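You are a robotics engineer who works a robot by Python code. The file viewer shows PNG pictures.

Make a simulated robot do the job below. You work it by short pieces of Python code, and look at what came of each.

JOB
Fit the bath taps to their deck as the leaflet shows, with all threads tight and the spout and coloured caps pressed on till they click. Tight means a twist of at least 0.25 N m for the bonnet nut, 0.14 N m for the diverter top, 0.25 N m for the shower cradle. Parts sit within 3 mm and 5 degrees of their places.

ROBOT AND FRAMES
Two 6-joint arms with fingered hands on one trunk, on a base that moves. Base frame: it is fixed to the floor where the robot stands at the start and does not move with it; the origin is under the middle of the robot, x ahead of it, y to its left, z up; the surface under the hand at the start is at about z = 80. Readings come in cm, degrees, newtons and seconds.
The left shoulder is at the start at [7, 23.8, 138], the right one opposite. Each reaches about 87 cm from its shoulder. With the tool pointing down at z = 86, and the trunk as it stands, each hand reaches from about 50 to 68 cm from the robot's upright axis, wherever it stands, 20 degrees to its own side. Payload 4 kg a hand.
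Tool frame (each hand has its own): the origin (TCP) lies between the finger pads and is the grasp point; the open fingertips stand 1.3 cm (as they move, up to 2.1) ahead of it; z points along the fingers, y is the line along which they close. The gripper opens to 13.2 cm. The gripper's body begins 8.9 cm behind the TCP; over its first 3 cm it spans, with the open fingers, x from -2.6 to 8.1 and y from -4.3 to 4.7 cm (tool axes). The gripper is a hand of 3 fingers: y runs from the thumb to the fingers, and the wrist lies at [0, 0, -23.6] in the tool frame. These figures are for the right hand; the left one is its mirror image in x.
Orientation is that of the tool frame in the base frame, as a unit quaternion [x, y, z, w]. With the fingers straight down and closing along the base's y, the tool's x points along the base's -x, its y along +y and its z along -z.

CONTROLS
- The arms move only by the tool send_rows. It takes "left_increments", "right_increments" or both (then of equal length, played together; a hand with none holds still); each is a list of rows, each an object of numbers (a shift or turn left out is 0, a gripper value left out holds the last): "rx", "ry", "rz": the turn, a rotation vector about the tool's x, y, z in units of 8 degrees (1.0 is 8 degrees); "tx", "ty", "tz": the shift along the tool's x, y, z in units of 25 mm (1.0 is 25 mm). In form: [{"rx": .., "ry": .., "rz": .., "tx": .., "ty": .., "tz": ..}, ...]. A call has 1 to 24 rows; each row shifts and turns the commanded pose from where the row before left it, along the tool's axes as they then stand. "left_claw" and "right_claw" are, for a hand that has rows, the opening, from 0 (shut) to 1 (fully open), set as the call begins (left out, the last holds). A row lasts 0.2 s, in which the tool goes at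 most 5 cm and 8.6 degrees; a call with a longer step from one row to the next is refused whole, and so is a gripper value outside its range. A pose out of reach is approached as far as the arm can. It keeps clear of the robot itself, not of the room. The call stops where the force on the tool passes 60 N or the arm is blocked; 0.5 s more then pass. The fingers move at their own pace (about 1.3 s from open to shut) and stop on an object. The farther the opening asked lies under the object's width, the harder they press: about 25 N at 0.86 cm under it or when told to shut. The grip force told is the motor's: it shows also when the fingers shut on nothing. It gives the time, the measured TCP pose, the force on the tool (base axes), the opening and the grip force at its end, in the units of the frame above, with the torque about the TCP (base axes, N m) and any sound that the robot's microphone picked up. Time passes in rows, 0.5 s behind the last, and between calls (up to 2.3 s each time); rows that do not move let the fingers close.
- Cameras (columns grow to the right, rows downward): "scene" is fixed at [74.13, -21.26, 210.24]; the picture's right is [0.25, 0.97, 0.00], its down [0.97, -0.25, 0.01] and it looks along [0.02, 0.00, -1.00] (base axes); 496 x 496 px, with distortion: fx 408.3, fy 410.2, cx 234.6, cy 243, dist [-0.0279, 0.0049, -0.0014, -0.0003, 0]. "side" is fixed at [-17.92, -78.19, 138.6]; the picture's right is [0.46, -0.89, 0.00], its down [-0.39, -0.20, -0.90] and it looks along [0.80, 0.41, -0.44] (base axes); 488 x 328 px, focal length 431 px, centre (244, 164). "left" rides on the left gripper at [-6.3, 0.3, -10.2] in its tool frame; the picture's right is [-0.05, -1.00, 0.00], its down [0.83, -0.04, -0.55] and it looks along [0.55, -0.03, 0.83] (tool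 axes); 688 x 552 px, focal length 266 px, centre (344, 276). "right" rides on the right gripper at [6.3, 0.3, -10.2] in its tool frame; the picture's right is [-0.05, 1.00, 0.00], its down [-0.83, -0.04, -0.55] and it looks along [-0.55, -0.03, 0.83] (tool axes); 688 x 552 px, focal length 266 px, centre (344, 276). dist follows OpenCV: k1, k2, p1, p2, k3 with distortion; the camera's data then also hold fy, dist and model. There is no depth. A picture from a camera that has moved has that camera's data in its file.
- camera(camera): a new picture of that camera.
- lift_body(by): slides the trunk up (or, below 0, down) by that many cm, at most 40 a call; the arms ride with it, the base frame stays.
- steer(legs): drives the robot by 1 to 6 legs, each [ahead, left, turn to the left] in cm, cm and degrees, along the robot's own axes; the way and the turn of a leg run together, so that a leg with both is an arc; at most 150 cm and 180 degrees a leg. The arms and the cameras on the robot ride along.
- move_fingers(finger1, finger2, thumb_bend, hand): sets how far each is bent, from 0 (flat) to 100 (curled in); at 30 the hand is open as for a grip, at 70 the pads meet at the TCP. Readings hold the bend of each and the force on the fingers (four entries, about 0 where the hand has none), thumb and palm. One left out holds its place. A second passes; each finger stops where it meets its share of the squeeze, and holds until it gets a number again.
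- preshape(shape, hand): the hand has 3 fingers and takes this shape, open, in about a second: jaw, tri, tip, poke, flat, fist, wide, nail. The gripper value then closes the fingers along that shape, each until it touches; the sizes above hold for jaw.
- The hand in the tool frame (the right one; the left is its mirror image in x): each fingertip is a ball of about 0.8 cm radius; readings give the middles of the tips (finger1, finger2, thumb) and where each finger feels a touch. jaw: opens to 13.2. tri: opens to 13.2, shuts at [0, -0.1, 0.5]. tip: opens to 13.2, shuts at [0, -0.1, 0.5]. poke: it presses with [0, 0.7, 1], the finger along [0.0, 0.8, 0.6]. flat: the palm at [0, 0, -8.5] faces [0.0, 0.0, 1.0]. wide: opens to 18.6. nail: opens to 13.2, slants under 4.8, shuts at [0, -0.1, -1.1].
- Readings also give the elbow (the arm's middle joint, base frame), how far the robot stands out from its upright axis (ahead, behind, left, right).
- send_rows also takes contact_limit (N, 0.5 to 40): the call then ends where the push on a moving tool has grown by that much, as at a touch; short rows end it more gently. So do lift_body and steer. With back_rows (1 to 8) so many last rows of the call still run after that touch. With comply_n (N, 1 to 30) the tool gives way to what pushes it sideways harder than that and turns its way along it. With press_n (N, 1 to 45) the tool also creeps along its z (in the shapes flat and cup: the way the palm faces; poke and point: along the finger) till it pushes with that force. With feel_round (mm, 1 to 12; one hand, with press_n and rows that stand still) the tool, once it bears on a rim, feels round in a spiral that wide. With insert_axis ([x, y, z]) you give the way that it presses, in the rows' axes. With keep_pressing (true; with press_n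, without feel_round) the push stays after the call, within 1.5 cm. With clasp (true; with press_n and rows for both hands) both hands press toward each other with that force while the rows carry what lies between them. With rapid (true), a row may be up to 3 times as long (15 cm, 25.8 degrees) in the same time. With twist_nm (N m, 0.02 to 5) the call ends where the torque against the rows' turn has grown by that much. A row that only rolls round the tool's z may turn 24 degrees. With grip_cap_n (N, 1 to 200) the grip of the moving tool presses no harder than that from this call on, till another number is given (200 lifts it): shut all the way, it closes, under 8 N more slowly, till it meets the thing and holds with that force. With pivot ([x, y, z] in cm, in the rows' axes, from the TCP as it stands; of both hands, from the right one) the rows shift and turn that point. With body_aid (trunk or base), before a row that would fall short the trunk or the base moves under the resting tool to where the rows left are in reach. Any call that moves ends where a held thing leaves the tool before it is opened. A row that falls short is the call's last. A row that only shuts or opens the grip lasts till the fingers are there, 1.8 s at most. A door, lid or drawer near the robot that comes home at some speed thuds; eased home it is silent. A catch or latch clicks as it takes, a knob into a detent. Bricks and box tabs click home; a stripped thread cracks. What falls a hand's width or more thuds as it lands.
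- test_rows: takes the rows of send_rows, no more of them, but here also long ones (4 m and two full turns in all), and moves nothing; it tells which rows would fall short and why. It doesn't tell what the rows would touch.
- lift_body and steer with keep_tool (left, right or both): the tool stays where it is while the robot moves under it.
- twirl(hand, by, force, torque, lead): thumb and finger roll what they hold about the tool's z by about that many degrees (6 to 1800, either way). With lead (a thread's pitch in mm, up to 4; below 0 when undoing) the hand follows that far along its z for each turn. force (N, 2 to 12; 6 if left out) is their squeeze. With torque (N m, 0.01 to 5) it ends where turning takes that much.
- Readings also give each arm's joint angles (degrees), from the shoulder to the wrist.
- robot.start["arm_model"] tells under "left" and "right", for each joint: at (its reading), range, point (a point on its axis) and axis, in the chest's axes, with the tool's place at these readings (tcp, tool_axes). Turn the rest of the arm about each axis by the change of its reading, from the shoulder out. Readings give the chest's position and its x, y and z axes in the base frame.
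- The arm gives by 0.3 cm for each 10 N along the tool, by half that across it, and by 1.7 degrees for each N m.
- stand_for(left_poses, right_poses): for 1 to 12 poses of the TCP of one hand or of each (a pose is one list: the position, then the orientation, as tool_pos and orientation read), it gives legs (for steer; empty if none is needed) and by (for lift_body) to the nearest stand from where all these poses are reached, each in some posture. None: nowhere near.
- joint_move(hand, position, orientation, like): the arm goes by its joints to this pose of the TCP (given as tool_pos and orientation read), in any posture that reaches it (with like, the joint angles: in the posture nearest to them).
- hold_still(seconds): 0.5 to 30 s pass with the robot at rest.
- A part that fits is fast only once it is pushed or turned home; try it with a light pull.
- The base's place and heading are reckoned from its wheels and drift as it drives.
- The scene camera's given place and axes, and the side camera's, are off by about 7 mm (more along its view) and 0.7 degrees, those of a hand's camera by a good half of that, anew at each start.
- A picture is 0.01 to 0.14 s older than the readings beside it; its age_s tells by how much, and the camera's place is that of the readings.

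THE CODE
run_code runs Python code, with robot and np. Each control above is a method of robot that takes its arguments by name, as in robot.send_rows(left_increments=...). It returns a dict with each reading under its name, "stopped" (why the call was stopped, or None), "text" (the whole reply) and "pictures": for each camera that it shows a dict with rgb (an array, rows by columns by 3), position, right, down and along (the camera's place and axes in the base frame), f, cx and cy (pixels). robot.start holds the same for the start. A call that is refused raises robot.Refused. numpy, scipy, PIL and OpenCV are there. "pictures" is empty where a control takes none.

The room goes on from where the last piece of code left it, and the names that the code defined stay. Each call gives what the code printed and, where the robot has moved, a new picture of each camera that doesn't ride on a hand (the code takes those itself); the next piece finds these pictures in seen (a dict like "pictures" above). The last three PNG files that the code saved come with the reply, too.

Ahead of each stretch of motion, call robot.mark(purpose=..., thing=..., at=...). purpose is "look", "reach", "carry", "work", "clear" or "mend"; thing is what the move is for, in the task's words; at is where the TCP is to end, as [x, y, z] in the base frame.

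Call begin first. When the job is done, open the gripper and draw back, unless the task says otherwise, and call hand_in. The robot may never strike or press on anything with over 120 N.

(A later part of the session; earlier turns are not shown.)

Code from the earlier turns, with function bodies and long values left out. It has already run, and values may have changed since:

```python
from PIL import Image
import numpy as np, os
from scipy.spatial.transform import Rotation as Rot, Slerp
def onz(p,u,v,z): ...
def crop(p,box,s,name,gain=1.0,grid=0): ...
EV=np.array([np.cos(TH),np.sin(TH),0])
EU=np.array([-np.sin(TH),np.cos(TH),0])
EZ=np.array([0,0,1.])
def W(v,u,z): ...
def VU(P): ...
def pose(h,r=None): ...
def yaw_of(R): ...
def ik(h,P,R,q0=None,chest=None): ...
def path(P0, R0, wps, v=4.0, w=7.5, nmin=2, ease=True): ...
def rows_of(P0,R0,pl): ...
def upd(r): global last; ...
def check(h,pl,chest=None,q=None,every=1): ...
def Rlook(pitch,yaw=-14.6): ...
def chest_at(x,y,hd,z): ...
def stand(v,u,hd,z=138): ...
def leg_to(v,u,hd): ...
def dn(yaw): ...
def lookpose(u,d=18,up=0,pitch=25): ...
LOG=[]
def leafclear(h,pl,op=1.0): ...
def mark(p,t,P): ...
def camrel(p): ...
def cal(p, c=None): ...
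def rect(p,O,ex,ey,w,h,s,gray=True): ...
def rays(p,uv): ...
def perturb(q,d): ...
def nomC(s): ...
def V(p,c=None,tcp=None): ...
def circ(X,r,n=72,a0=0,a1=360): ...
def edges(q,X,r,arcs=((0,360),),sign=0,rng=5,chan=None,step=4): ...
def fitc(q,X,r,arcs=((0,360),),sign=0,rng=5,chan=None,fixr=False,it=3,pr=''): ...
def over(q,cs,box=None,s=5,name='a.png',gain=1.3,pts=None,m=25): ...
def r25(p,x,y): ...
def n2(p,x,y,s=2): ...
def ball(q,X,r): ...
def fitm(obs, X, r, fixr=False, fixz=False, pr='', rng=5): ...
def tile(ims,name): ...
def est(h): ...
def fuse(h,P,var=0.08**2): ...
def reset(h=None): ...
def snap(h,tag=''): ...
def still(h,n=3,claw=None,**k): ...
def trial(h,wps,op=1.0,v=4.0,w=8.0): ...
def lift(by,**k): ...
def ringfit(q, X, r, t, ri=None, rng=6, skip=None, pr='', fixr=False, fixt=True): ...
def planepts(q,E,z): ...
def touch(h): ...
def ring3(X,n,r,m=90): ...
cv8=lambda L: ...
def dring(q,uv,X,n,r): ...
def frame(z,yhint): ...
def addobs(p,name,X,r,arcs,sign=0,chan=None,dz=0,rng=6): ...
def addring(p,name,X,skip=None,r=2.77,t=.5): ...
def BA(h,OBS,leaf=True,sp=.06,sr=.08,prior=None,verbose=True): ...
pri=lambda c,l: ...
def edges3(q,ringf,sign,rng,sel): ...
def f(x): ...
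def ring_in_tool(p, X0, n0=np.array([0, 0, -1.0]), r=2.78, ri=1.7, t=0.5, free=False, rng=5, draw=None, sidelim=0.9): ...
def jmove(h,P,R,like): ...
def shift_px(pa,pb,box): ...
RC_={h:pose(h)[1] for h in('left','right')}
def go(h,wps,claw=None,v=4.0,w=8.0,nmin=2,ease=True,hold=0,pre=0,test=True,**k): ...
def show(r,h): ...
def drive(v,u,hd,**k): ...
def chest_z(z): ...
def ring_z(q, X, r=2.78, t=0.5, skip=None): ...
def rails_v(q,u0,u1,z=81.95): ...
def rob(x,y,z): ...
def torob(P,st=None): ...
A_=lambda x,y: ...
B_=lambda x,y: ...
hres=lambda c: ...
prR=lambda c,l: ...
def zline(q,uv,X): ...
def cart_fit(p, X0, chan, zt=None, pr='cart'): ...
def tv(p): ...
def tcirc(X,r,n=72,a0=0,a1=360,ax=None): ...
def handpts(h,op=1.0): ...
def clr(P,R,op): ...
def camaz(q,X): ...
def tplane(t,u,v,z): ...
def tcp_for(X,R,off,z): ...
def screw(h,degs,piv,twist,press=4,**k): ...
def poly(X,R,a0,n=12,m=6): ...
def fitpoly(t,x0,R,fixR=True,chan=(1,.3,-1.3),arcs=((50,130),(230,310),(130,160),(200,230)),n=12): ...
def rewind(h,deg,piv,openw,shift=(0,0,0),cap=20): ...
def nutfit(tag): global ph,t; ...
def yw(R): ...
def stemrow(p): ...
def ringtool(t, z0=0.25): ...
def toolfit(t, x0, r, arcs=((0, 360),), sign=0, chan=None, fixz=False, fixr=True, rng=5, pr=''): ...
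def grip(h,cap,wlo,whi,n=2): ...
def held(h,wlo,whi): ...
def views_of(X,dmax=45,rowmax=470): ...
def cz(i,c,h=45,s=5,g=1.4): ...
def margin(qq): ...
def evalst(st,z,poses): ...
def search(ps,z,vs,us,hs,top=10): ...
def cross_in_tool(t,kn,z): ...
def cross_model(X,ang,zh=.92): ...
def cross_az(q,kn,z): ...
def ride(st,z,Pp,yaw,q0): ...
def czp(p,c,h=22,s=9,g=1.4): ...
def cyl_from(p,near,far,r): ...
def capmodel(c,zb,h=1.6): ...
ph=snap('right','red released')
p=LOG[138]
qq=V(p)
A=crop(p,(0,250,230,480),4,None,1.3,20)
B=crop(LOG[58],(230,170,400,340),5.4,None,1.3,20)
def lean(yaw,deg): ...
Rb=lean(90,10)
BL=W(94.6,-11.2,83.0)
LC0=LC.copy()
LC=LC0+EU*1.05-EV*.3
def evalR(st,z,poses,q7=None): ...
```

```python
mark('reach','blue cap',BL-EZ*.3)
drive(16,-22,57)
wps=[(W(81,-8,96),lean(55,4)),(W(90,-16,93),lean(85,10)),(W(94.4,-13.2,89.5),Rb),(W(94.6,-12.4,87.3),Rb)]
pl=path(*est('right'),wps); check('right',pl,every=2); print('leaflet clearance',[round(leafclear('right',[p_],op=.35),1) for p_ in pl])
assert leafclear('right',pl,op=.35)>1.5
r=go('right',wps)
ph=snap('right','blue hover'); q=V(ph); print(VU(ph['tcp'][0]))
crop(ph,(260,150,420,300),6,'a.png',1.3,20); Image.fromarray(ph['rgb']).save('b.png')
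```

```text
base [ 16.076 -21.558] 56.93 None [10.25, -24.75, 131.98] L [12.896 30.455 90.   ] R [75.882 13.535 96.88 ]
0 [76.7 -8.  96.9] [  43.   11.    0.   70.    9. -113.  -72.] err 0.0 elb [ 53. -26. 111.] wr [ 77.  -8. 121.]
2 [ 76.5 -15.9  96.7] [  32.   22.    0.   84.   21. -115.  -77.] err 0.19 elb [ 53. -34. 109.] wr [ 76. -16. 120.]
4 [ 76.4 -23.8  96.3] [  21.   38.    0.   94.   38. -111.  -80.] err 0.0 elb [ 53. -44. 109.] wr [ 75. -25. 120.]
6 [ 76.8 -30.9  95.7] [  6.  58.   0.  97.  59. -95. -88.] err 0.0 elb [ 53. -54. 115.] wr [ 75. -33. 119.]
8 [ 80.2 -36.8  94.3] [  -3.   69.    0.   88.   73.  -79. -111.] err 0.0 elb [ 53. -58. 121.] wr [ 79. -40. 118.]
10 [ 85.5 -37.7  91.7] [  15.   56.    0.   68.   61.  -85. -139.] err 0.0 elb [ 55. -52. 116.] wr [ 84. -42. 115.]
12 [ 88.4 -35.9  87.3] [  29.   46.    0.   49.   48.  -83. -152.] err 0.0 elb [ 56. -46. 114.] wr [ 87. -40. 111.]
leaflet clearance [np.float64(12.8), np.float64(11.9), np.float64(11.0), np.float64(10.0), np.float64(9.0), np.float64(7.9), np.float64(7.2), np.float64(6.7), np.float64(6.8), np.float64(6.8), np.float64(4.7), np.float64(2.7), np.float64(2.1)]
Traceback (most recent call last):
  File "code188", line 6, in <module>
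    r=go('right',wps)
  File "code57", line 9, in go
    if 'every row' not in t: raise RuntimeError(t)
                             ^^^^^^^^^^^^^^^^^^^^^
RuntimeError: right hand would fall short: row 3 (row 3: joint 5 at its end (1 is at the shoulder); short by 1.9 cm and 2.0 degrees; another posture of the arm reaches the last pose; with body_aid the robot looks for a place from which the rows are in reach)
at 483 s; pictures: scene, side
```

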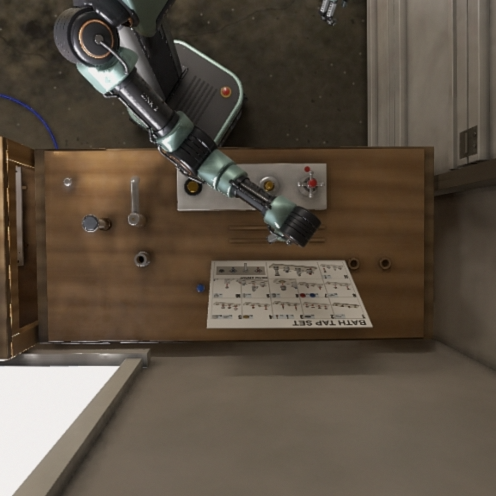

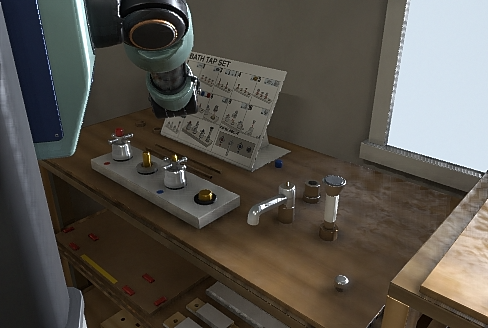

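```python
wps=[(W(78,5,94),lean(42,3)),(W(81.5,-8,92.5),lean(60,6)),(W(90,-15.5,91.5),lean(85,10)),(W(94.4,-13.2,89.3),Rb),(W(94.6,-12.4,87.3),Rb)]
pl=path(*est('right'),wps); check('right',pl,every=2); print('leaflet clearance',[float(round(leafclear('right',[p_],op=.35),1)) for p_ in pl])
assert leafclear('right',pl,op=.35)>1.5
r=go('right',wps)
ph=snap('right','blue hover'); q=V(ph); print(VU(ph['tcp'][0]))
crop(ph,(260,150,420,300),6,'a.png',1.3,20); Image.fromarray(ph['rgb']).save('b.png')
```

```text
0 [76.8 -7.8 96.2] [  43.   11.    0.   69.    9. -111.  -72.] err 0.0 elb [ 52. -26. 111.] wr [ 77.  -8. 120.]
2 [ 76.7 -14.8  94. ] [  31.   20.    0.   82.   18. -110.  -78.] err 0.0 elb [ 52. -34. 108.] wr [ 76. -15. 118.]
4 [ 76.8 -22.1  93.1] [  20.   33.    0.   90.   33. -106.  -84.] err 0.0 elb [ 52. -43. 108.] wr [ 75. -23. 117.]
6 [ 76.9 -29.2  92.4] [  7.  50.   0.  95.  51. -94. -91.] err 0.0 elb [ 52. -52. 112.] wr [ 75. -31. 116.]
8 [ 79.9 -35.7  92. ] [  -1.   63.    0.   87.   67.  -80. -111.] err 0.0 elb [ 52. -57. 118.] wr [ 78. -39. 115.]
10 [ 85.3 -37.5  90.9] [  14.   56.    0.   68.   61.  -85. -138.] err 0.0 elb [ 54. -52. 115.] wr [ 84. -41. 114.]
12 [ 88.4 -35.9  87.3] [  29.   46.    0.   49.   48.  -83. -152.] err 0.0 elb [ 56. -46. 114.] wr [ 87. -40. 111.]
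leaflet clearance [12.4, 10.9, 9.6, 8.4, 7.3, 6.2, 5.3, 5.0, 5.7, 6.3, 4.4, 2.7, 2.1]
t=486.6 right vu=[ 94.39 -12.18  87.38] yaw=89.9 z=[ 0.002  0.172 -0.985] F=[-0.5, 0.0, 0.0] M=[0.0, -0.02, 0.01] w=4.67 g=0.0 q=[26.7, 46.7, 0.0, 52.2, 49.1, -83.7, -150.0]
    stops so far: 1
   rows 12 err [-0.21  0.22  0.08] [-0.12 -0.09 -0.05]
[ 94.465 -12.272  87.381]
at 487 s; pictures: scene, side, a.png, b.png
```

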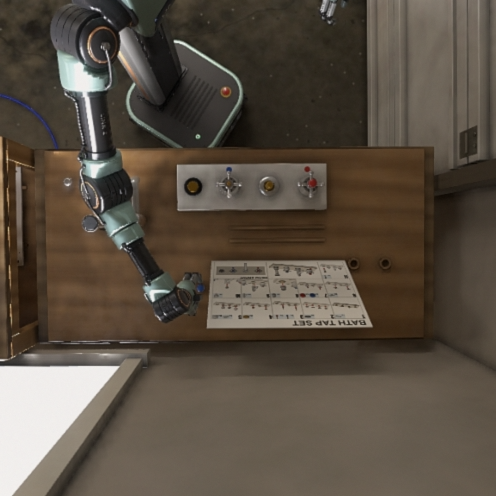

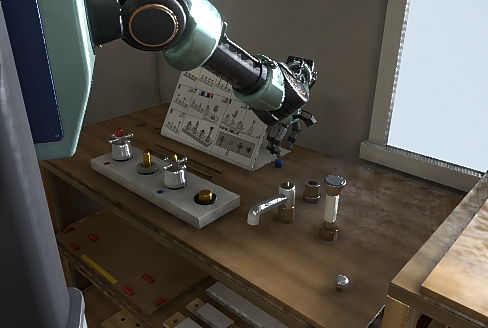

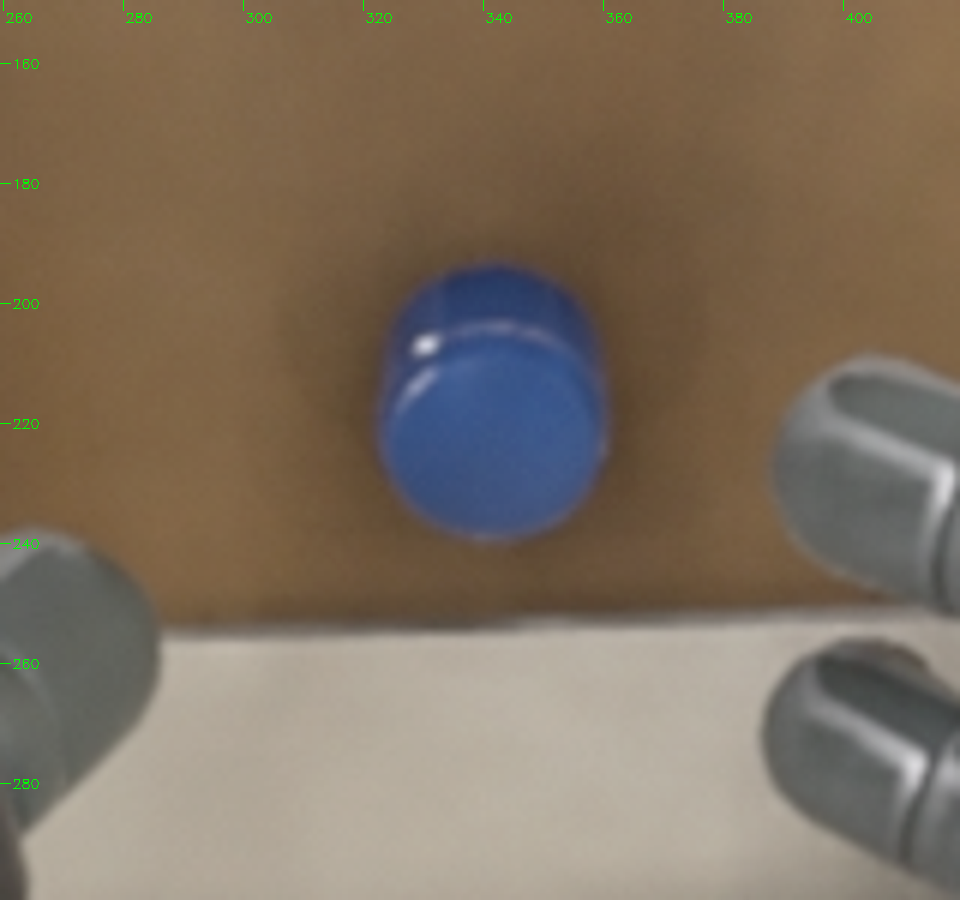

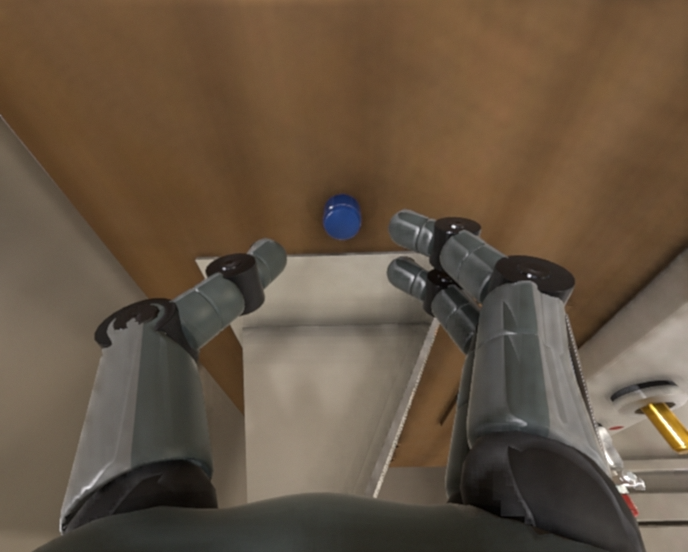

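```python
a=camaz(q,BL)
Xb,rb=fitm([(q,[(a-70,a+70)],-1,[-1.5,0,1.5])],onz(q,342,208,81.2),1.1,fixz=True,fixr=True,pr='base',rng=4)
for z in (82.6,82.8,83.0): Xt,rt=fitm([(q,[(a+75,a+285)],-1,[-1.5,0,1.5])],onz(q,342,221,z),1.08,fixz=True,pr='top',rng=3)
print('foot edge',VU(onz(q,342,253.5,81.2)),VU(onz(q,290,254,81.2)))
BL=Xb.copy(); BL[2]=82.4; bo=np.array([-.03,.25,.45]); Tg=BL-Rb.apply(bo); zt=Rb.apply([0,0,1]); print(VU(Tg))
r=go('right',[(Tg-zt*2.2,Rb),(Tg,Rb)],v=.5,contact_limit=4,ease=False)
ph=snap('right','blue low'); q=V(ph); t=tv(ph); P,R=ph['tcp']; print(R.inv().apply(BL-P).round(2))
over(q,[circ(BL*[1,1,0]+EZ*81.2,1.1,30),circ(BL*[1,1,0]+EZ*82.8,1.1,30)],s=4,box=(240,180,440,330))
```

```text
base vu [ 94.31 -11.23  81.2 ] r 1.1 inl 35 / 35 rms 0.013
top vu [ 94.32 -11.07  82.6 ] r 1.11 inl 52 / 52 rms 0.015
top vu [ 94.32 -11.2   82.8 ] r 1.093 inl 52 / 52 rms 0.015
top vu [ 94.31 -11.32  83.  ] r 1.077 inl 52 / 52 rms 0.015
foot edge [94.465 -7.66  81.2  ] [98.266 -7.812 81.2  ]
[ 94.563 -11.34   82.838]
t=489.7 right vu=[ 94.67 -11.25  82.82] yaw=90.0 z=[-0.001  0.172 -0.985] F=[1.7, 0.3, 2.3] M=[0.03, 0.08, -0.01] w=4.66 g=0.2 q=[32.2, 41.7, 0.0, 39.6, 43.8, -77.3, -155.8]
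    stops so far: 1
   rows 10 err [ 0.11  0.09 -0.02] [-0.1   0.07 -0.04]
[-0.02  0.31  0.45]
at 490 s; pictures: scene, side, a.png
```

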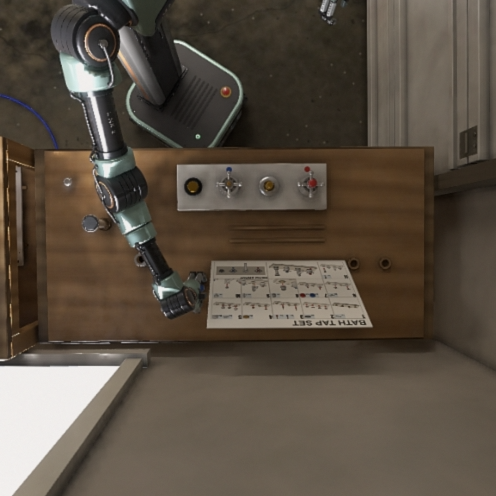

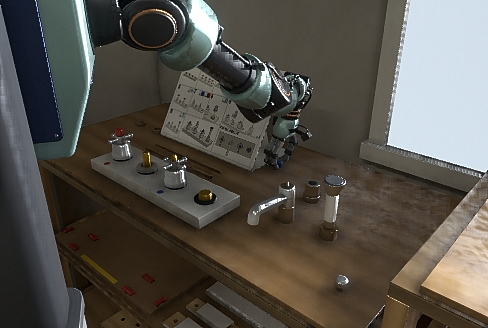

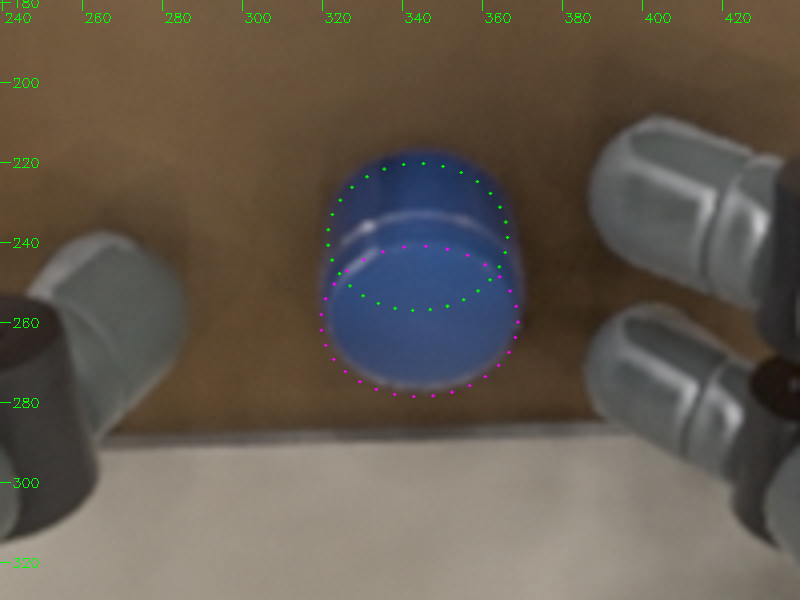

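```python
touch('right')
r=grip('right',14,0.8,2.3,n=3)
p_g=snap('right','blue grip')
mark('carry','blue cap',W(63,-1.8,93))
P0,R0=est('right')
r=go('right',[(P0-zt*2,R0),(W(91.5,-14.2,88),R0)],v=2); touch('right'); print(r['right_finger forces'],r['right_fingertips']); held('right',.8,2.3)
ph=snap('right','blue lift'); q=V(ph); t=tv(ph); P,R=ph['tcp']
axb=Rb.inv().apply([0,0,-1.])
def capmodel2(c,ax=axb):
    c=np.array(c); return [tcirc(c+ax*1.2,1.1,30,ax=ax),tcirc(c-ax*.4,1.1,30,ax=ax)]
A=over(tv(p_g),capmodel2((.1,.3,.45)),s=6,box=(280,200,410,310),name=None); B=over(t,capmodel2((.1,.3,.45)),s=6,box=(280,200,410,310),name=None); tile([A,B],'a.png')
```

```text
['right_touch: [[1.6, 2.99, 1.37], -, -]']
t=492.0 right vu=[ 94.5  -11.26  82.91] yaw=-269.9 z=[-0.003  0.169 -0.986] F=[-0.6, 0.2, 3.2] M=[-0.02, 0.06, -0.01] w=1.57 g=13.4 q=[32.2, 41.7, 0.0, 39.7, 43.8, -77.4, -155.8]
    stops so far: 1
   tips [[1.18, 1.57, 0.49], [-1.22, 1.37, 0.57], [-0.03, -1.72, 0.41]] ff [5.8, 2.7, 0.1, 0.0, 5.5, 0.0]
    ['right_touch: [[1.18, 1.22, 1.03], [-0.67, 0.89, 0.4], [-0.05, -1.08, 0.13]]']
t=493.5 right vu=[ 91.61 -14.39  88.08] yaw=-270.0 z=[ 0.002  0.172 -0.985] F=[0.3, 0.0, -0.4] M=[-0.02, 0.03, 0.01] w=1.52 g=13.9 q=[13.5, 52.9, 0.0, 66.6, 58.6, -82.6, -142.0]
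    stops so far: 1
   rows 5 err [ 0.11 -0.19  0.08] [-0.01 -0.17  0.06]
    ['right_touch: [[0.83, 1.13, 0.45], [-0.8, 0.8, 0.38], [-0.04, -0.98, 0.24]]']
[6.6, 5.9, 0.1, 0.0, 11.9, 0.0] [[1.22, 1.53, 0.48], [-1.29, 1.17, 0.55], [0.03, -1.52, 0.31]]
at 494 s; pictures: scene, side, a.png
```

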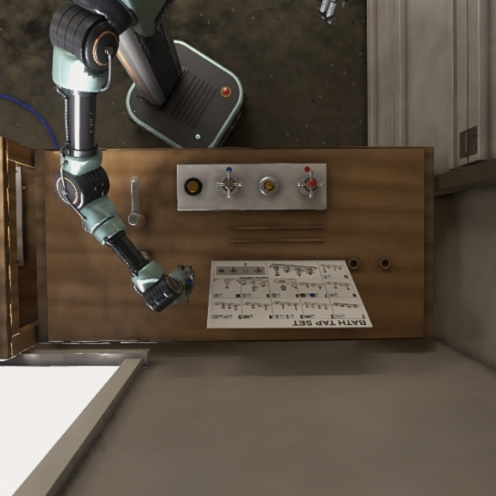

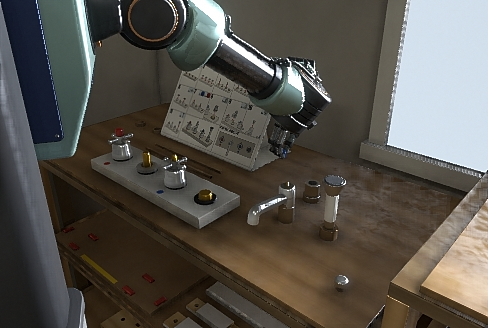

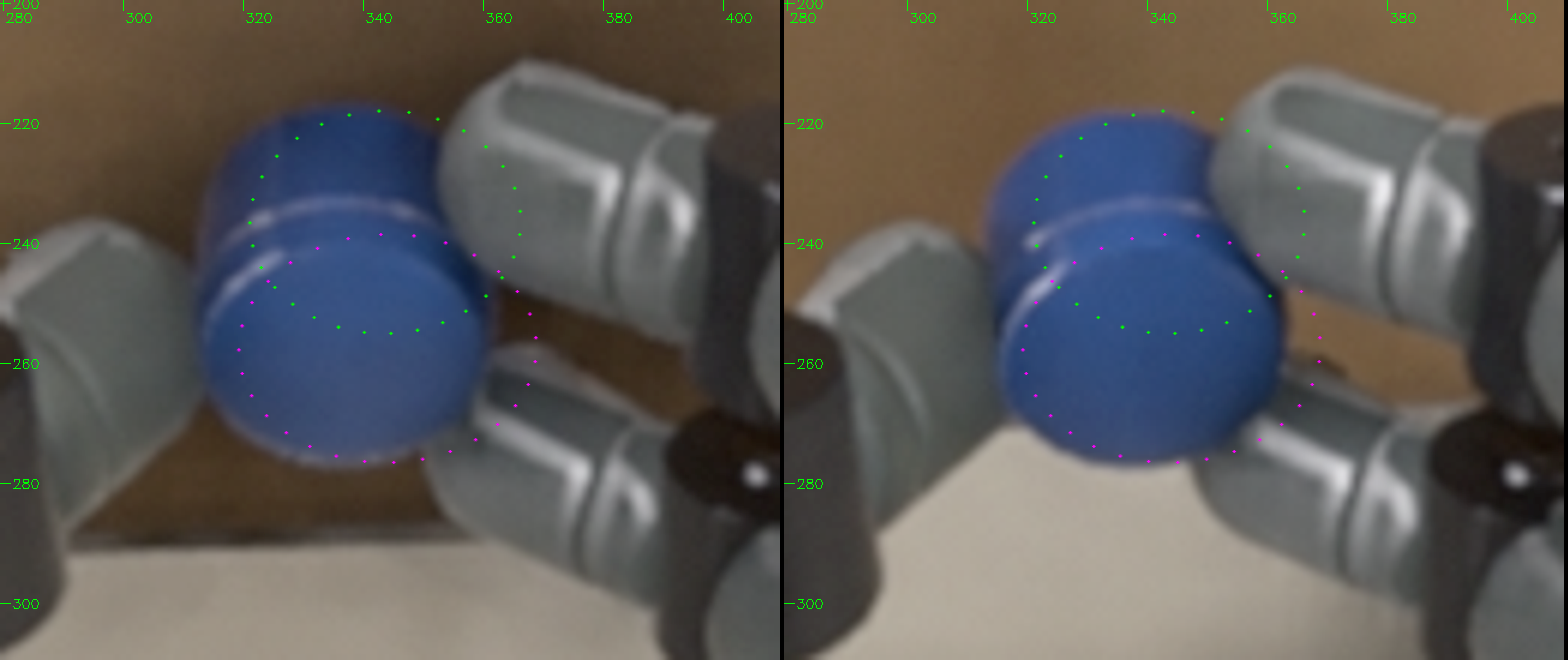

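```python
lift(11.3); held('right',.8,2.3)
COn=W(63.05,-1.8,92.9); Rs=lean(70,10)
cz_=np.array([np.cos(np.radians(250)),np.sin(np.radians(250))])
Pp=COn-2.3*(EV*cz_[0]+EU*cz_[1]); Pp[2]=96.2
wps=[(W(78,-7,98.5),lean(80,10)),(Pp+EZ*.8+EV*1.5,Rs),(Pp,Rs)]
pl=path(*est('right'),wps); check('right',pl,every=2); print([float(round(leafclear('right',[p_],op=.35),1)) for p_ in pl])
r=go('right',wps); held('right',.8,2.3)
ph=snap('right','blue near cold'); q=V(ph); t=tv(ph); touch('right')
crop(ph,(240,110,440,310),4.5,'a.png',1.3,20)
```

```text
chest [10.37, -24.86, 143.31] None L [ 13.002  30.482 101.15 ] R [ 91.691 -14.325  99.19 ]
0 [ 83.8 -35.8  99.2] [  12.   52.    0.   69.   58.  -83. -138.] err 0.0 elb [ 53. -52. 125.] wr [ 83. -40. 122.]
2 [ 78.5 -31.   98.9] [   4.   50.    0.   86.   55.  -83. -121.] err 0.0 elb [ 51. -53. 123.] wr [ 77. -35. 122.]
4 [ 73.3 -26.1  98.5] [   1.   44.    0.   97.   47.  -87. -108.] err 0.0 elb [ 49. -52. 120.] wr [ 72. -30. 122.]
6 [ 68.7 -20.7  98. ] [   3.   31.    0.  104.   34.  -95. -101.] err 0.0 elb [ 45. -47. 116.] wr [ 67. -24. 121.]
8 [ 63.4 -16.2  97. ] [  1.  16.   0. 109.  18. -99. -97.] err 0.0 elb [ 40. -42. 113.] wr [ 61. -20. 120.]
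9 [ 61.9 -15.8  96.2] [ -0.  13.   0. 110.  15. -99. -98.] err 0.0 elb [ 38. -41. 112.] wr [ 60. -19. 119.]
[4.4, 5.0, 6.9, 9.3, 11.9, 14.3, 16.7, 19.0, 21.6, 22.5]
t=498.5 right vu=[63.45  0.3  96.38] yaw=70.0 z=[ 0.058  0.161 -0.985] F=[-0.9, 0.5, 0.0] M=[-0.03, 0.0, 0.01] w=1.41 g=13.7 q=[-1.1, 12.4, 0.0, 111.1, 14.7, -99.7, -97.9]
    stops so far: 1
   rows 10 err [-0.38 -0.07  0.18] [-0.11  0.09  0.02]
    ['right_touch: [[0.87, 0.96, 0.41], [-0.8, 0.73, 0.37], [-0.03, -1.14, 0.34]]']
at 498 s; pictures: scene, side, a.png
```

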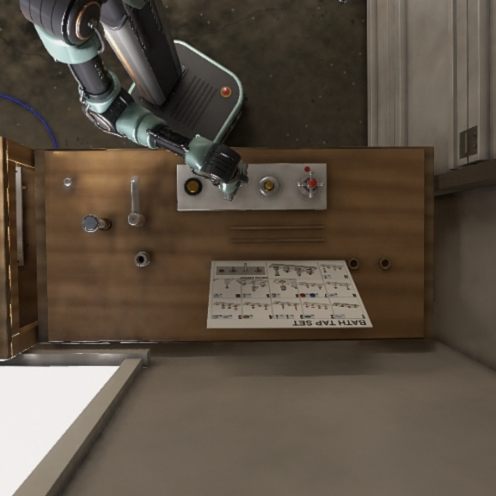

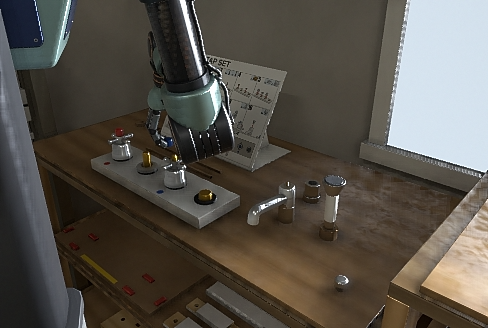

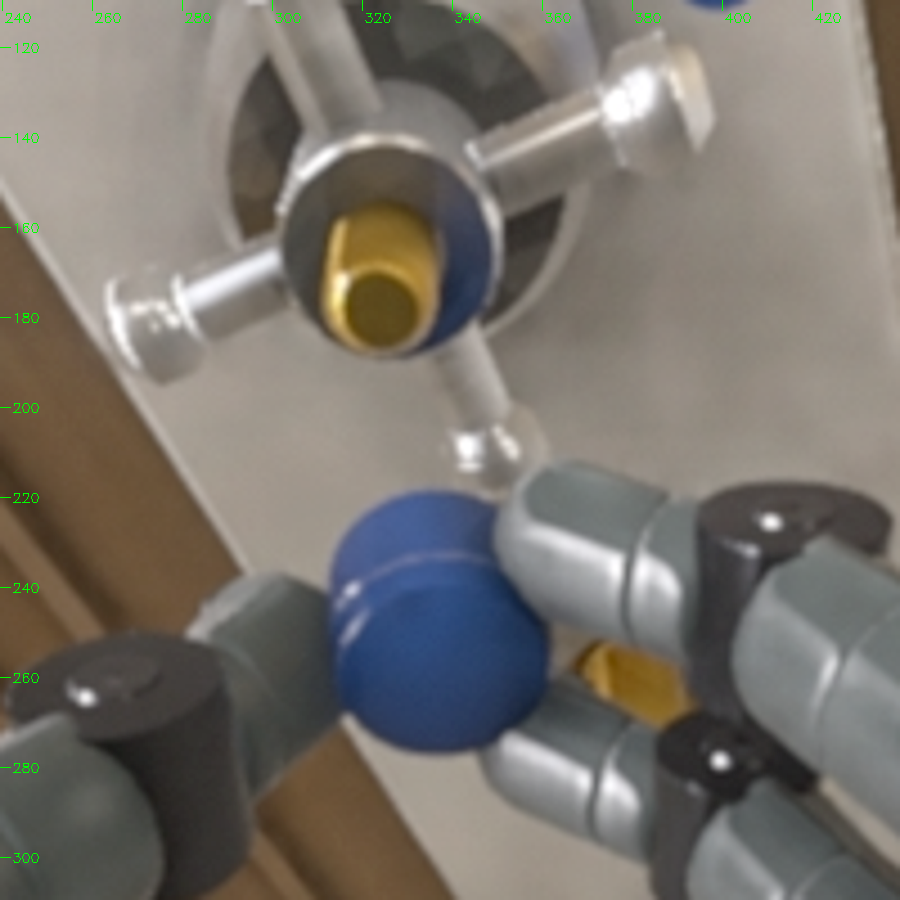

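```python
def capfit(t,pr):
    xb=toolfit(t,[.3,0,1.63],1.1,arcs=((-85,25),),sign=-1,chan=[-1.5,0,1.5],fixz=True,pr=pr+' base',rng=5)
    xt=toolfit(t,[.05,0,.05],1.1,arcs=((150,275),),sign=-1,chan=[-1.5,0,1.5],fixz=True,pr=pr+' top',rng=5)
    return xb[:3],xt[:3]
b0,t0=capfit(tv(p_g),'table'); b1,t1=capfit(tv(LOG[-2]),'lift'); b2,t2=capfit(t,'now')
Rg=p_g['tcp'][1]; ax0=Rg.inv().apply([0,0,-1.]); d=((b2-t2)-(b0-t0))/1.58; ax1=ax0+d; ax1/=np.linalg.norm(ax1); print('axis',ax0.round(3),ax1.round(3),np.degrees(d).round(1))
S_=onz(q,324.3,178,92.9); print('stem top',VU(S_))
Xs,rs=fitm([(q,[(0,360)],1,[1,1,0])],S_,.42,pr='stem flat',rng=2,fixz=True)
Xu,ru=fitm([(q,[(0,360)],0)],S_*[1,1,0]+EZ*91.35,1.27,pr='hub',rng=2.5,fixz=True)
Xd0,rd=fitm([(q,[(0,360)],-1,[-1,0,1])],W(57.9,-1.8,84.4),.85,fixz=True,pr='dot',rng=8)
over(q,[circ(Xs,rs,24),circ(Xu,ru,36),circ(Xd0,rd,36)],s=6,m=10)
```

```text
table base tool [ 0.27 -0.07  1.63  1.1 ] n 28 med 0.011
table top tool [ 0.18 -0.02  0.05  1.1 ] n 32 med 0.013
lift base tool [ 0.21 -0.09  1.63  1.1 ] n 28 med 0.011
lift top tool [0.17 0.04 0.05 1.1 ] n 30 med 0.011
now base tool [ 0.2  -0.1   1.63  1.1 ] n 28 med 0.01
now top tool [0.18 0.01 0.05 1.1 ] n 32 med 0.012
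axis [ 0.172 -0.001  0.985] [ 0.127 -0.039  0.991] [-2.6 -2.2  0. ]
stem top [63.141 -2.055 92.9  ]
stem flat vu [63.16 -2.03 92.9 ] r 0.404 inl 90 / 90 rms 0.009
hub vu [63.16 -1.98 91.35] r 1.225 inl 73 / 81 rms 0.02
dot vu [58.01 -1.92 84.4 ] r 0.864 inl 90 / 90 rms 0.004
at 498 s; pictures: a.png
```

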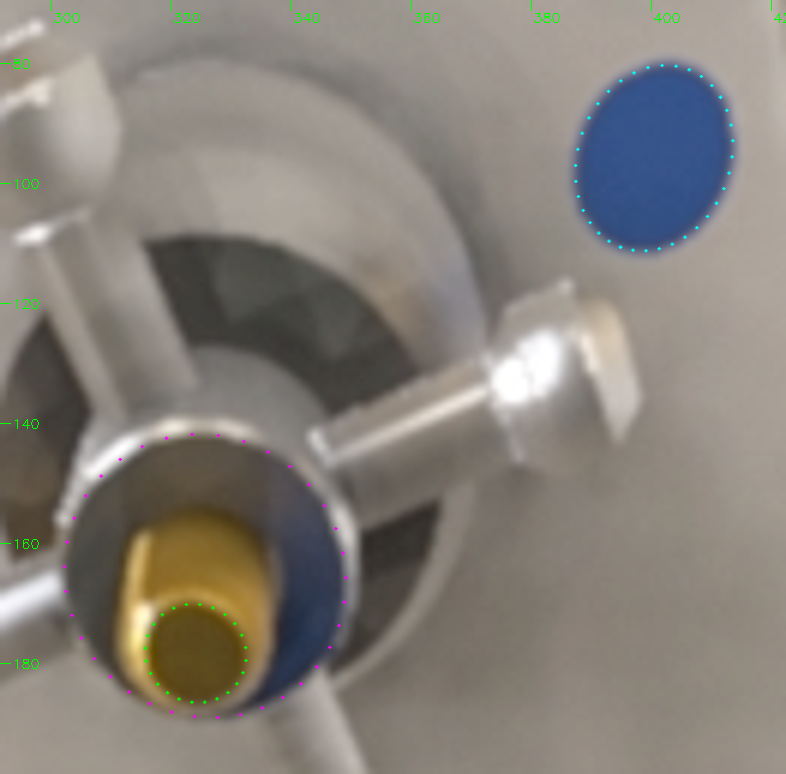

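```python
def align(ax):
    v=np.cross(ax,[0,0,1.]); s=np.linalg.norm(v); return Rot.from_rotvec(v/s*np.arcsin(s)) if s>1e-9 else Rot.identity()
zb=p_g['tcp'][0][2]-81.2; print(zb)
def capfit2(p,ax,pr):
    A=align(ax); tt=V(p,tcp=(np.zeros(3),A))
    xb=toolfit(tt,[0.05,0,zb],1.1,arcs=((-85,25),),sign=-1,chan=[-1.5,0,1.5],fixz=True,pr=pr+' base',rng=5)
    xt=toolfit(tt,[.05,0,zb-1.6],1.1,arcs=((150,275),),sign=-1,chan=[-1.5,0,1.5],fixz=True,pr=pr+' top',rng=5)
    return A.inv().apply(xb[:3]),A.inv().apply(xt[:3])
b0,t0=capfit2(p_g,ax0,'table'); b2,t2=capfit2(ph,ax1,'now'); print(b0.round(2),t0.round(2),b2.round(2),t2.round(2))
```

```text
1.647069935366602
table base tool [ 0.09 -0.04  1.65  1.1 ] n 28 med 0.006
table top tool [0.04 0.   0.05 1.1 ] n 32 med 0.014
now base tool [ 0.06 -0.02  1.65  1.1 ] n 28 med 0.003
now top tool [0.09 0.05 0.05 1.1 ] n 32 med 0.012
[ 0.37 -0.05  1.61] [0.05 0.   0.04] [ 0.27 -0.09  1.62] [0.09 0.05 0.04]
at 498 s; pictures: none, as the robot has not moved
```

```python
bias=align(ax0).apply(b0-t0); ax=ax1.copy()
for k in range(4):
    b2,t2=capfit2(ph,ax,'now'); A=align(ax); d=(A.apply(b2-t2)-bias)/1.6; d[2]=0; ax=A.inv().apply(np.array([0,0,1.])+d*.8); ax/=np.linalg.norm(ax); print(np.degrees(ax[:2]).round(1))
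mouth=b2-np.array([bias[0],bias[1],0])/2; print(mouth.round(2))
Rs=dn(70)*align(ax); print(VU(Rs.apply(ax)),yw(Rs))
COn=W(63.16,-2.02,92.9)
def over_(X,z): return X*[1,1,0]+EZ*z-Rs.apply(mouth)
r=go('right',[(over_(COn,94.0),Rs),(over_(COn,93.35),Rs)],v=.9)
ph=snap('right','blue above stem'); q=V(ph); P,R=ph['tcp']
Xd,rd=fitm([(q,[(0,360)],-1,[-1,0,1])],Xd0,.85,fixz=True,pr='dot',rng=4); COn=COn+(Xd-Xd0); print('mouth',VU(P+R.apply(mouth)),'stem',VU(COn))
r=go('right',[(over_(COn,93.05),Rs),(over_(COn,91.1),Rs)],v=.2,contact_limit=4,ease=False)
ph=snap('right','blue down'); q=V(ph); t=tv(ph); touch('right'); P,R=ph['tcp']; print('mouth',VU(P+R.apply(mouth)))
crop(ph,(240,130,440,310),4.5,'a.png',1.3,20)
```

```text
now base tool [ 0.06 -0.02  1.65  1.1 ] n 28 med 0.003
now top tool [0.09 0.05 0.05 1.1 ] n 32 med 0.012
[ 5.1 -2.9]
now base tool [ 0.1  -0.01  1.65  1.1 ] n 28 med 0.0
now top tool [0.12 0.05 0.05 1.1 ] n 32 med 0.013
[ 3.1 -3.3]
now base tool [ 0.14 -0.01  1.65  1.1 ] n 28 med 0.0
now top tool [0.15 0.05 0.05 1.1 ] n 32 med 0.012
[ 1.5 -3.5]
now base tool [ 0.17 -0.01  1.65  1.1 ] n 28 med 0.0
now top tool [0.17 0.04 0.05 1.1 ] n 32 med 0.008
[ 0.2 -3.6]
[ 0.19 -0.09  1.64]
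[ 0. -0. -1.] 70.00718639840659
t=499.9 right vu=[63.44 -1.76 95.12] yaw=70.1 z=[-0.06   0.024 -0.998] F=[-0.5, -0.5, -0.8] M=[0.03, 0.01, 0.0] w=1.45 g=9.1 q=[2.5, 14.5, 0.0, 104.7, 19.0, -106.9, -98.1]
    stops so far: 1
   rows 5 err [0.2  0.09 0.13] [-0.03  0.14  0.07]
dot vu [57.93 -1.85 84.4 ] r 0.853 inl 90 / 90 rms 0.004
mouth [63.255 -2.009 93.351] stem [63.079 -1.951 92.9  ]
t=502.9 right vu=[63.35 -1.75 93.28] yaw=70.1 z=[-0.06   0.024 -0.998] F=[-0.1, 0.0, 1.0] M=[0.02, -0.04, 0.01] w=1.51 g=13.4 q=[1.9, 13.4, 0.0, 102.2, 17.6, -104.0, -99.2]
    stops so far: 1 | stopped in row 12 (right hand): the force on the tool changed by as much as was asked; the commanded pose now lies on the row's line, as far along as the tool got
   rows 12 err [0.19 0.04 0.54] [-0.03  0.14  0.07]
    ['right_touch: [[0.65, 1.05, 0.49], [-0.77, 0.68, 0.37], [0.01, -1.04, 0.26]]']
mouth [63.103 -1.91  91.592]
at 503 s; pictures: scene, side, a.png
```

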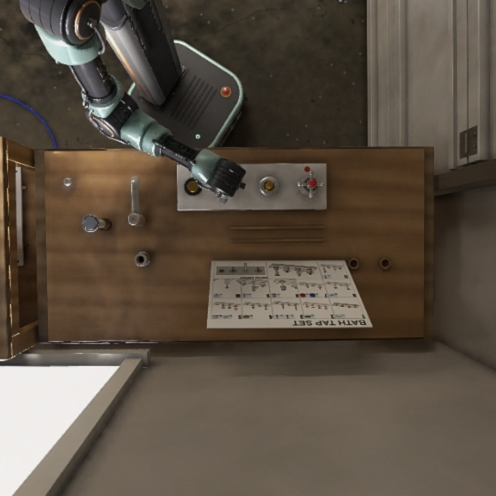

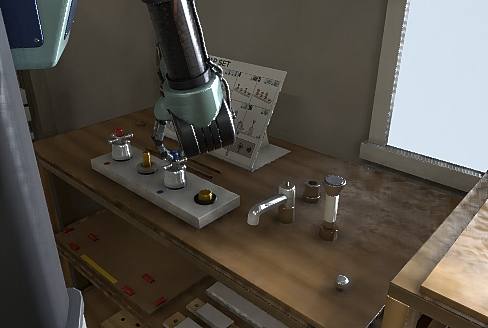

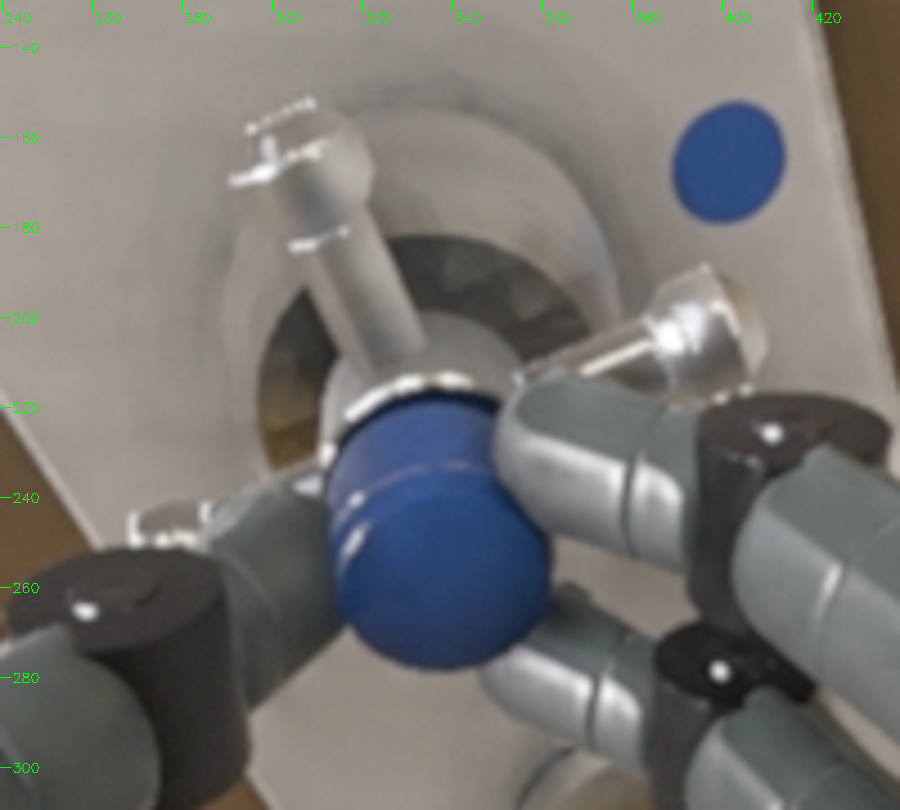

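```python
mark('work','blue cap',est('right')[0]-EZ*.25)
r=still('right',7,claw=0,grip_cap_n=22,press_n=15); touch('right')
ph=snap('right','blue pressed'); crop(ph,(240,130,440,310),4.5,'a.png',1.3,20)
```

```text
t=504.4 right vu=[63.21 -1.78 92.75] yaw=70.2 z=[-0.054  0.032 -0.998] F=[0.2, -2.4, 13.3] M=[0.02, -0.01, 0.05] w=1.59 g=22.2 q=[1.9, 13.3, 0.0, 101.5, 17.3, -103.1, -99.6]
    heard: snap | stops so far: 1
   tips [[1.23, 1.3, 0.38], [-1.21, 1.02, 0.31], [-0.03, -1.58, 0.34]] ff [13.0, 11.7, 0.0, 0.0, 23.3, 0.0]
    ['right_touch: [[0.8, 0.97, 0.41], [-0.79, 0.56, 0.35], [0.14, -1.0, 0.38]]']
at 504 s; pictures: scene, side, a.png
```

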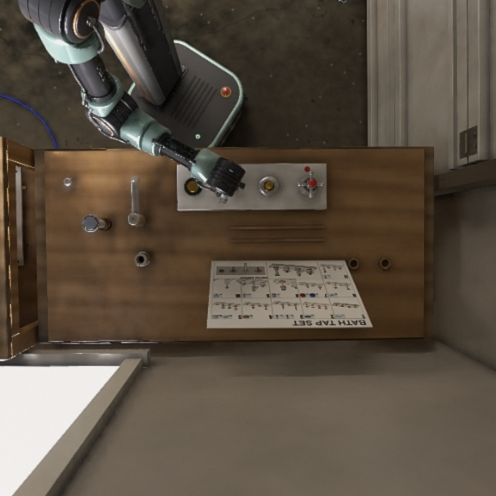

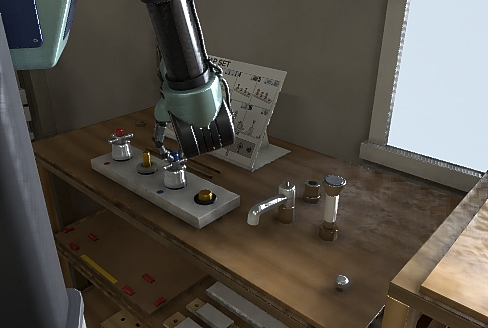

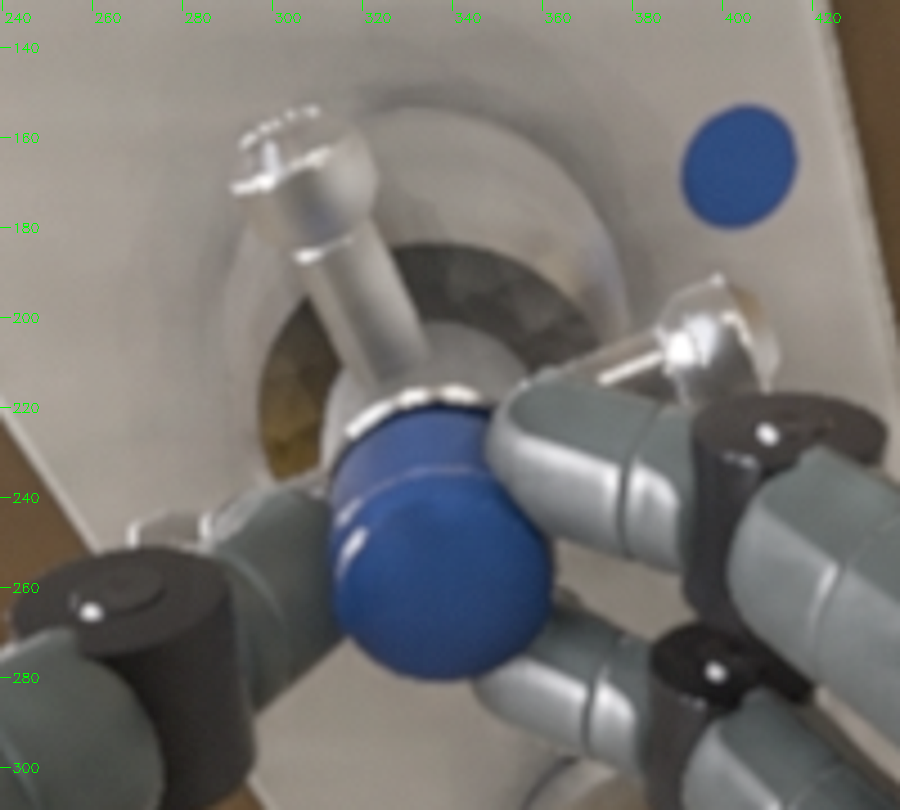

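```python
P0,R0=est('right')
mark('clear','blue cap',P0+EZ*4.3)
r=upd(robot.send_rows(right_increments=[{'tz':-0.33/2.5}])); show(r,'right')
r=upd(robot.send_rows(right_increments=[{'tz':0.}]*3+[{'tz':-x/2.5} for x in(.8,1.6,1.4,.6)],right_claw=6.5/13.2,grip_cap_n=20)); show(r,'right'); reset('right'); RC_['right']=pose('right')[1]
ph=snap('right','blue released'); q=V(ph)
over(q,cross_model(COn*[1,1,0]+EZ*91.35,-.5)+[circ(COn*[1,1,0]+EZ*91.35,1.1,30),circ(COn*[1,1,0]+EZ*92.95,1.1,30)],s=6,m=14)
vs=views_of(W(84.6,-28.8,84),36); print(vs)
ims=[cz(i,c,55,4) for i,_,_,c in vs if 55<c[0]<633 and 55<c[1]<497][:12]
while len(ims)%4: ims.append(ims[-1]*0)
Image.fromarray(np.vstack([np.hstack(ims[i:i+4]) for i in range(0,len(ims),4)])).save('b.png')
```

```text
t=505.0 right vu=[63.19 -1.8  92.8 ] yaw=70.2 z=[-0.054  0.029 -0.998] F=[2.6, -1.7, 5.8] M=[0.02, -0.07, 0.02] w=1.56 g=21.9 q=[1.8, 13.3, 0.0, 101.8, 17.3, -103.3, -99.5]
    stops so far: 1
t=508.3 right vu=[63.54 -1.99 96.91] yaw=70.1 z=[-0.055  0.028 -0.998] F=[-0.4, -0.3, -0.6] M=[-0.02, -0.01, -0.03] w=6.44 g=0.1 q=[3.0, 15.6, 0.0, 107.7, 20.4, -110.0, -96.8]
    stops so far: 1
[(0, '', 27, [454.0, 97.0]), (49, 'r1', 32, [320.0, 214.0]), (55, 'sh hover', 24, [94.0, 394.0]), (56, 'sh low', 23, [85.0, 406.0]), (57, 'sh down', 21, [62.0, 432.0]), (58, 'park', 25, [129.0, 184.0]), (70, 'cold cart', 36, [254.0, 446.0]), (71, 'cold cart in', 35, [253.0, 453.0]), (72, 'cold cart in', 34, [253.0, 459.0]), (73, 'cold cart rel', 34, [252.0, 463.0]), (74, 'r4', 32, [151.0, 200.0]), (90, 'nutB hover', 27, [349.0, 441.0]), (92, 'nutB carried', 23, [165.0, 197.0]), (112, 'shroudB hover', 22, [406.0, 323.0]), (113, 'shroudB low', 16, [422.0, 403.0]), (117, 'shroudA hover', 26, [538.0, 382.0]), (118, 'shroudA low', 21, [597.0,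 454.0]), (120, 'shroudA hover 2', 26, [544.0, 381.0]), (121, 'shroudA low', 20, [595.0, 457.0]), (122, 'shroudA grip', 20, [595.0, 458.0]), (126, 'crossA high', 30, [517.0, 248.0]), (127, 'crossA hover', 20, [598.0, 320.0]), (130, 'crossA lift', 19, [602.0, 324.0])]
at 508 s; pictures: scene, side, a.png, b.png
```

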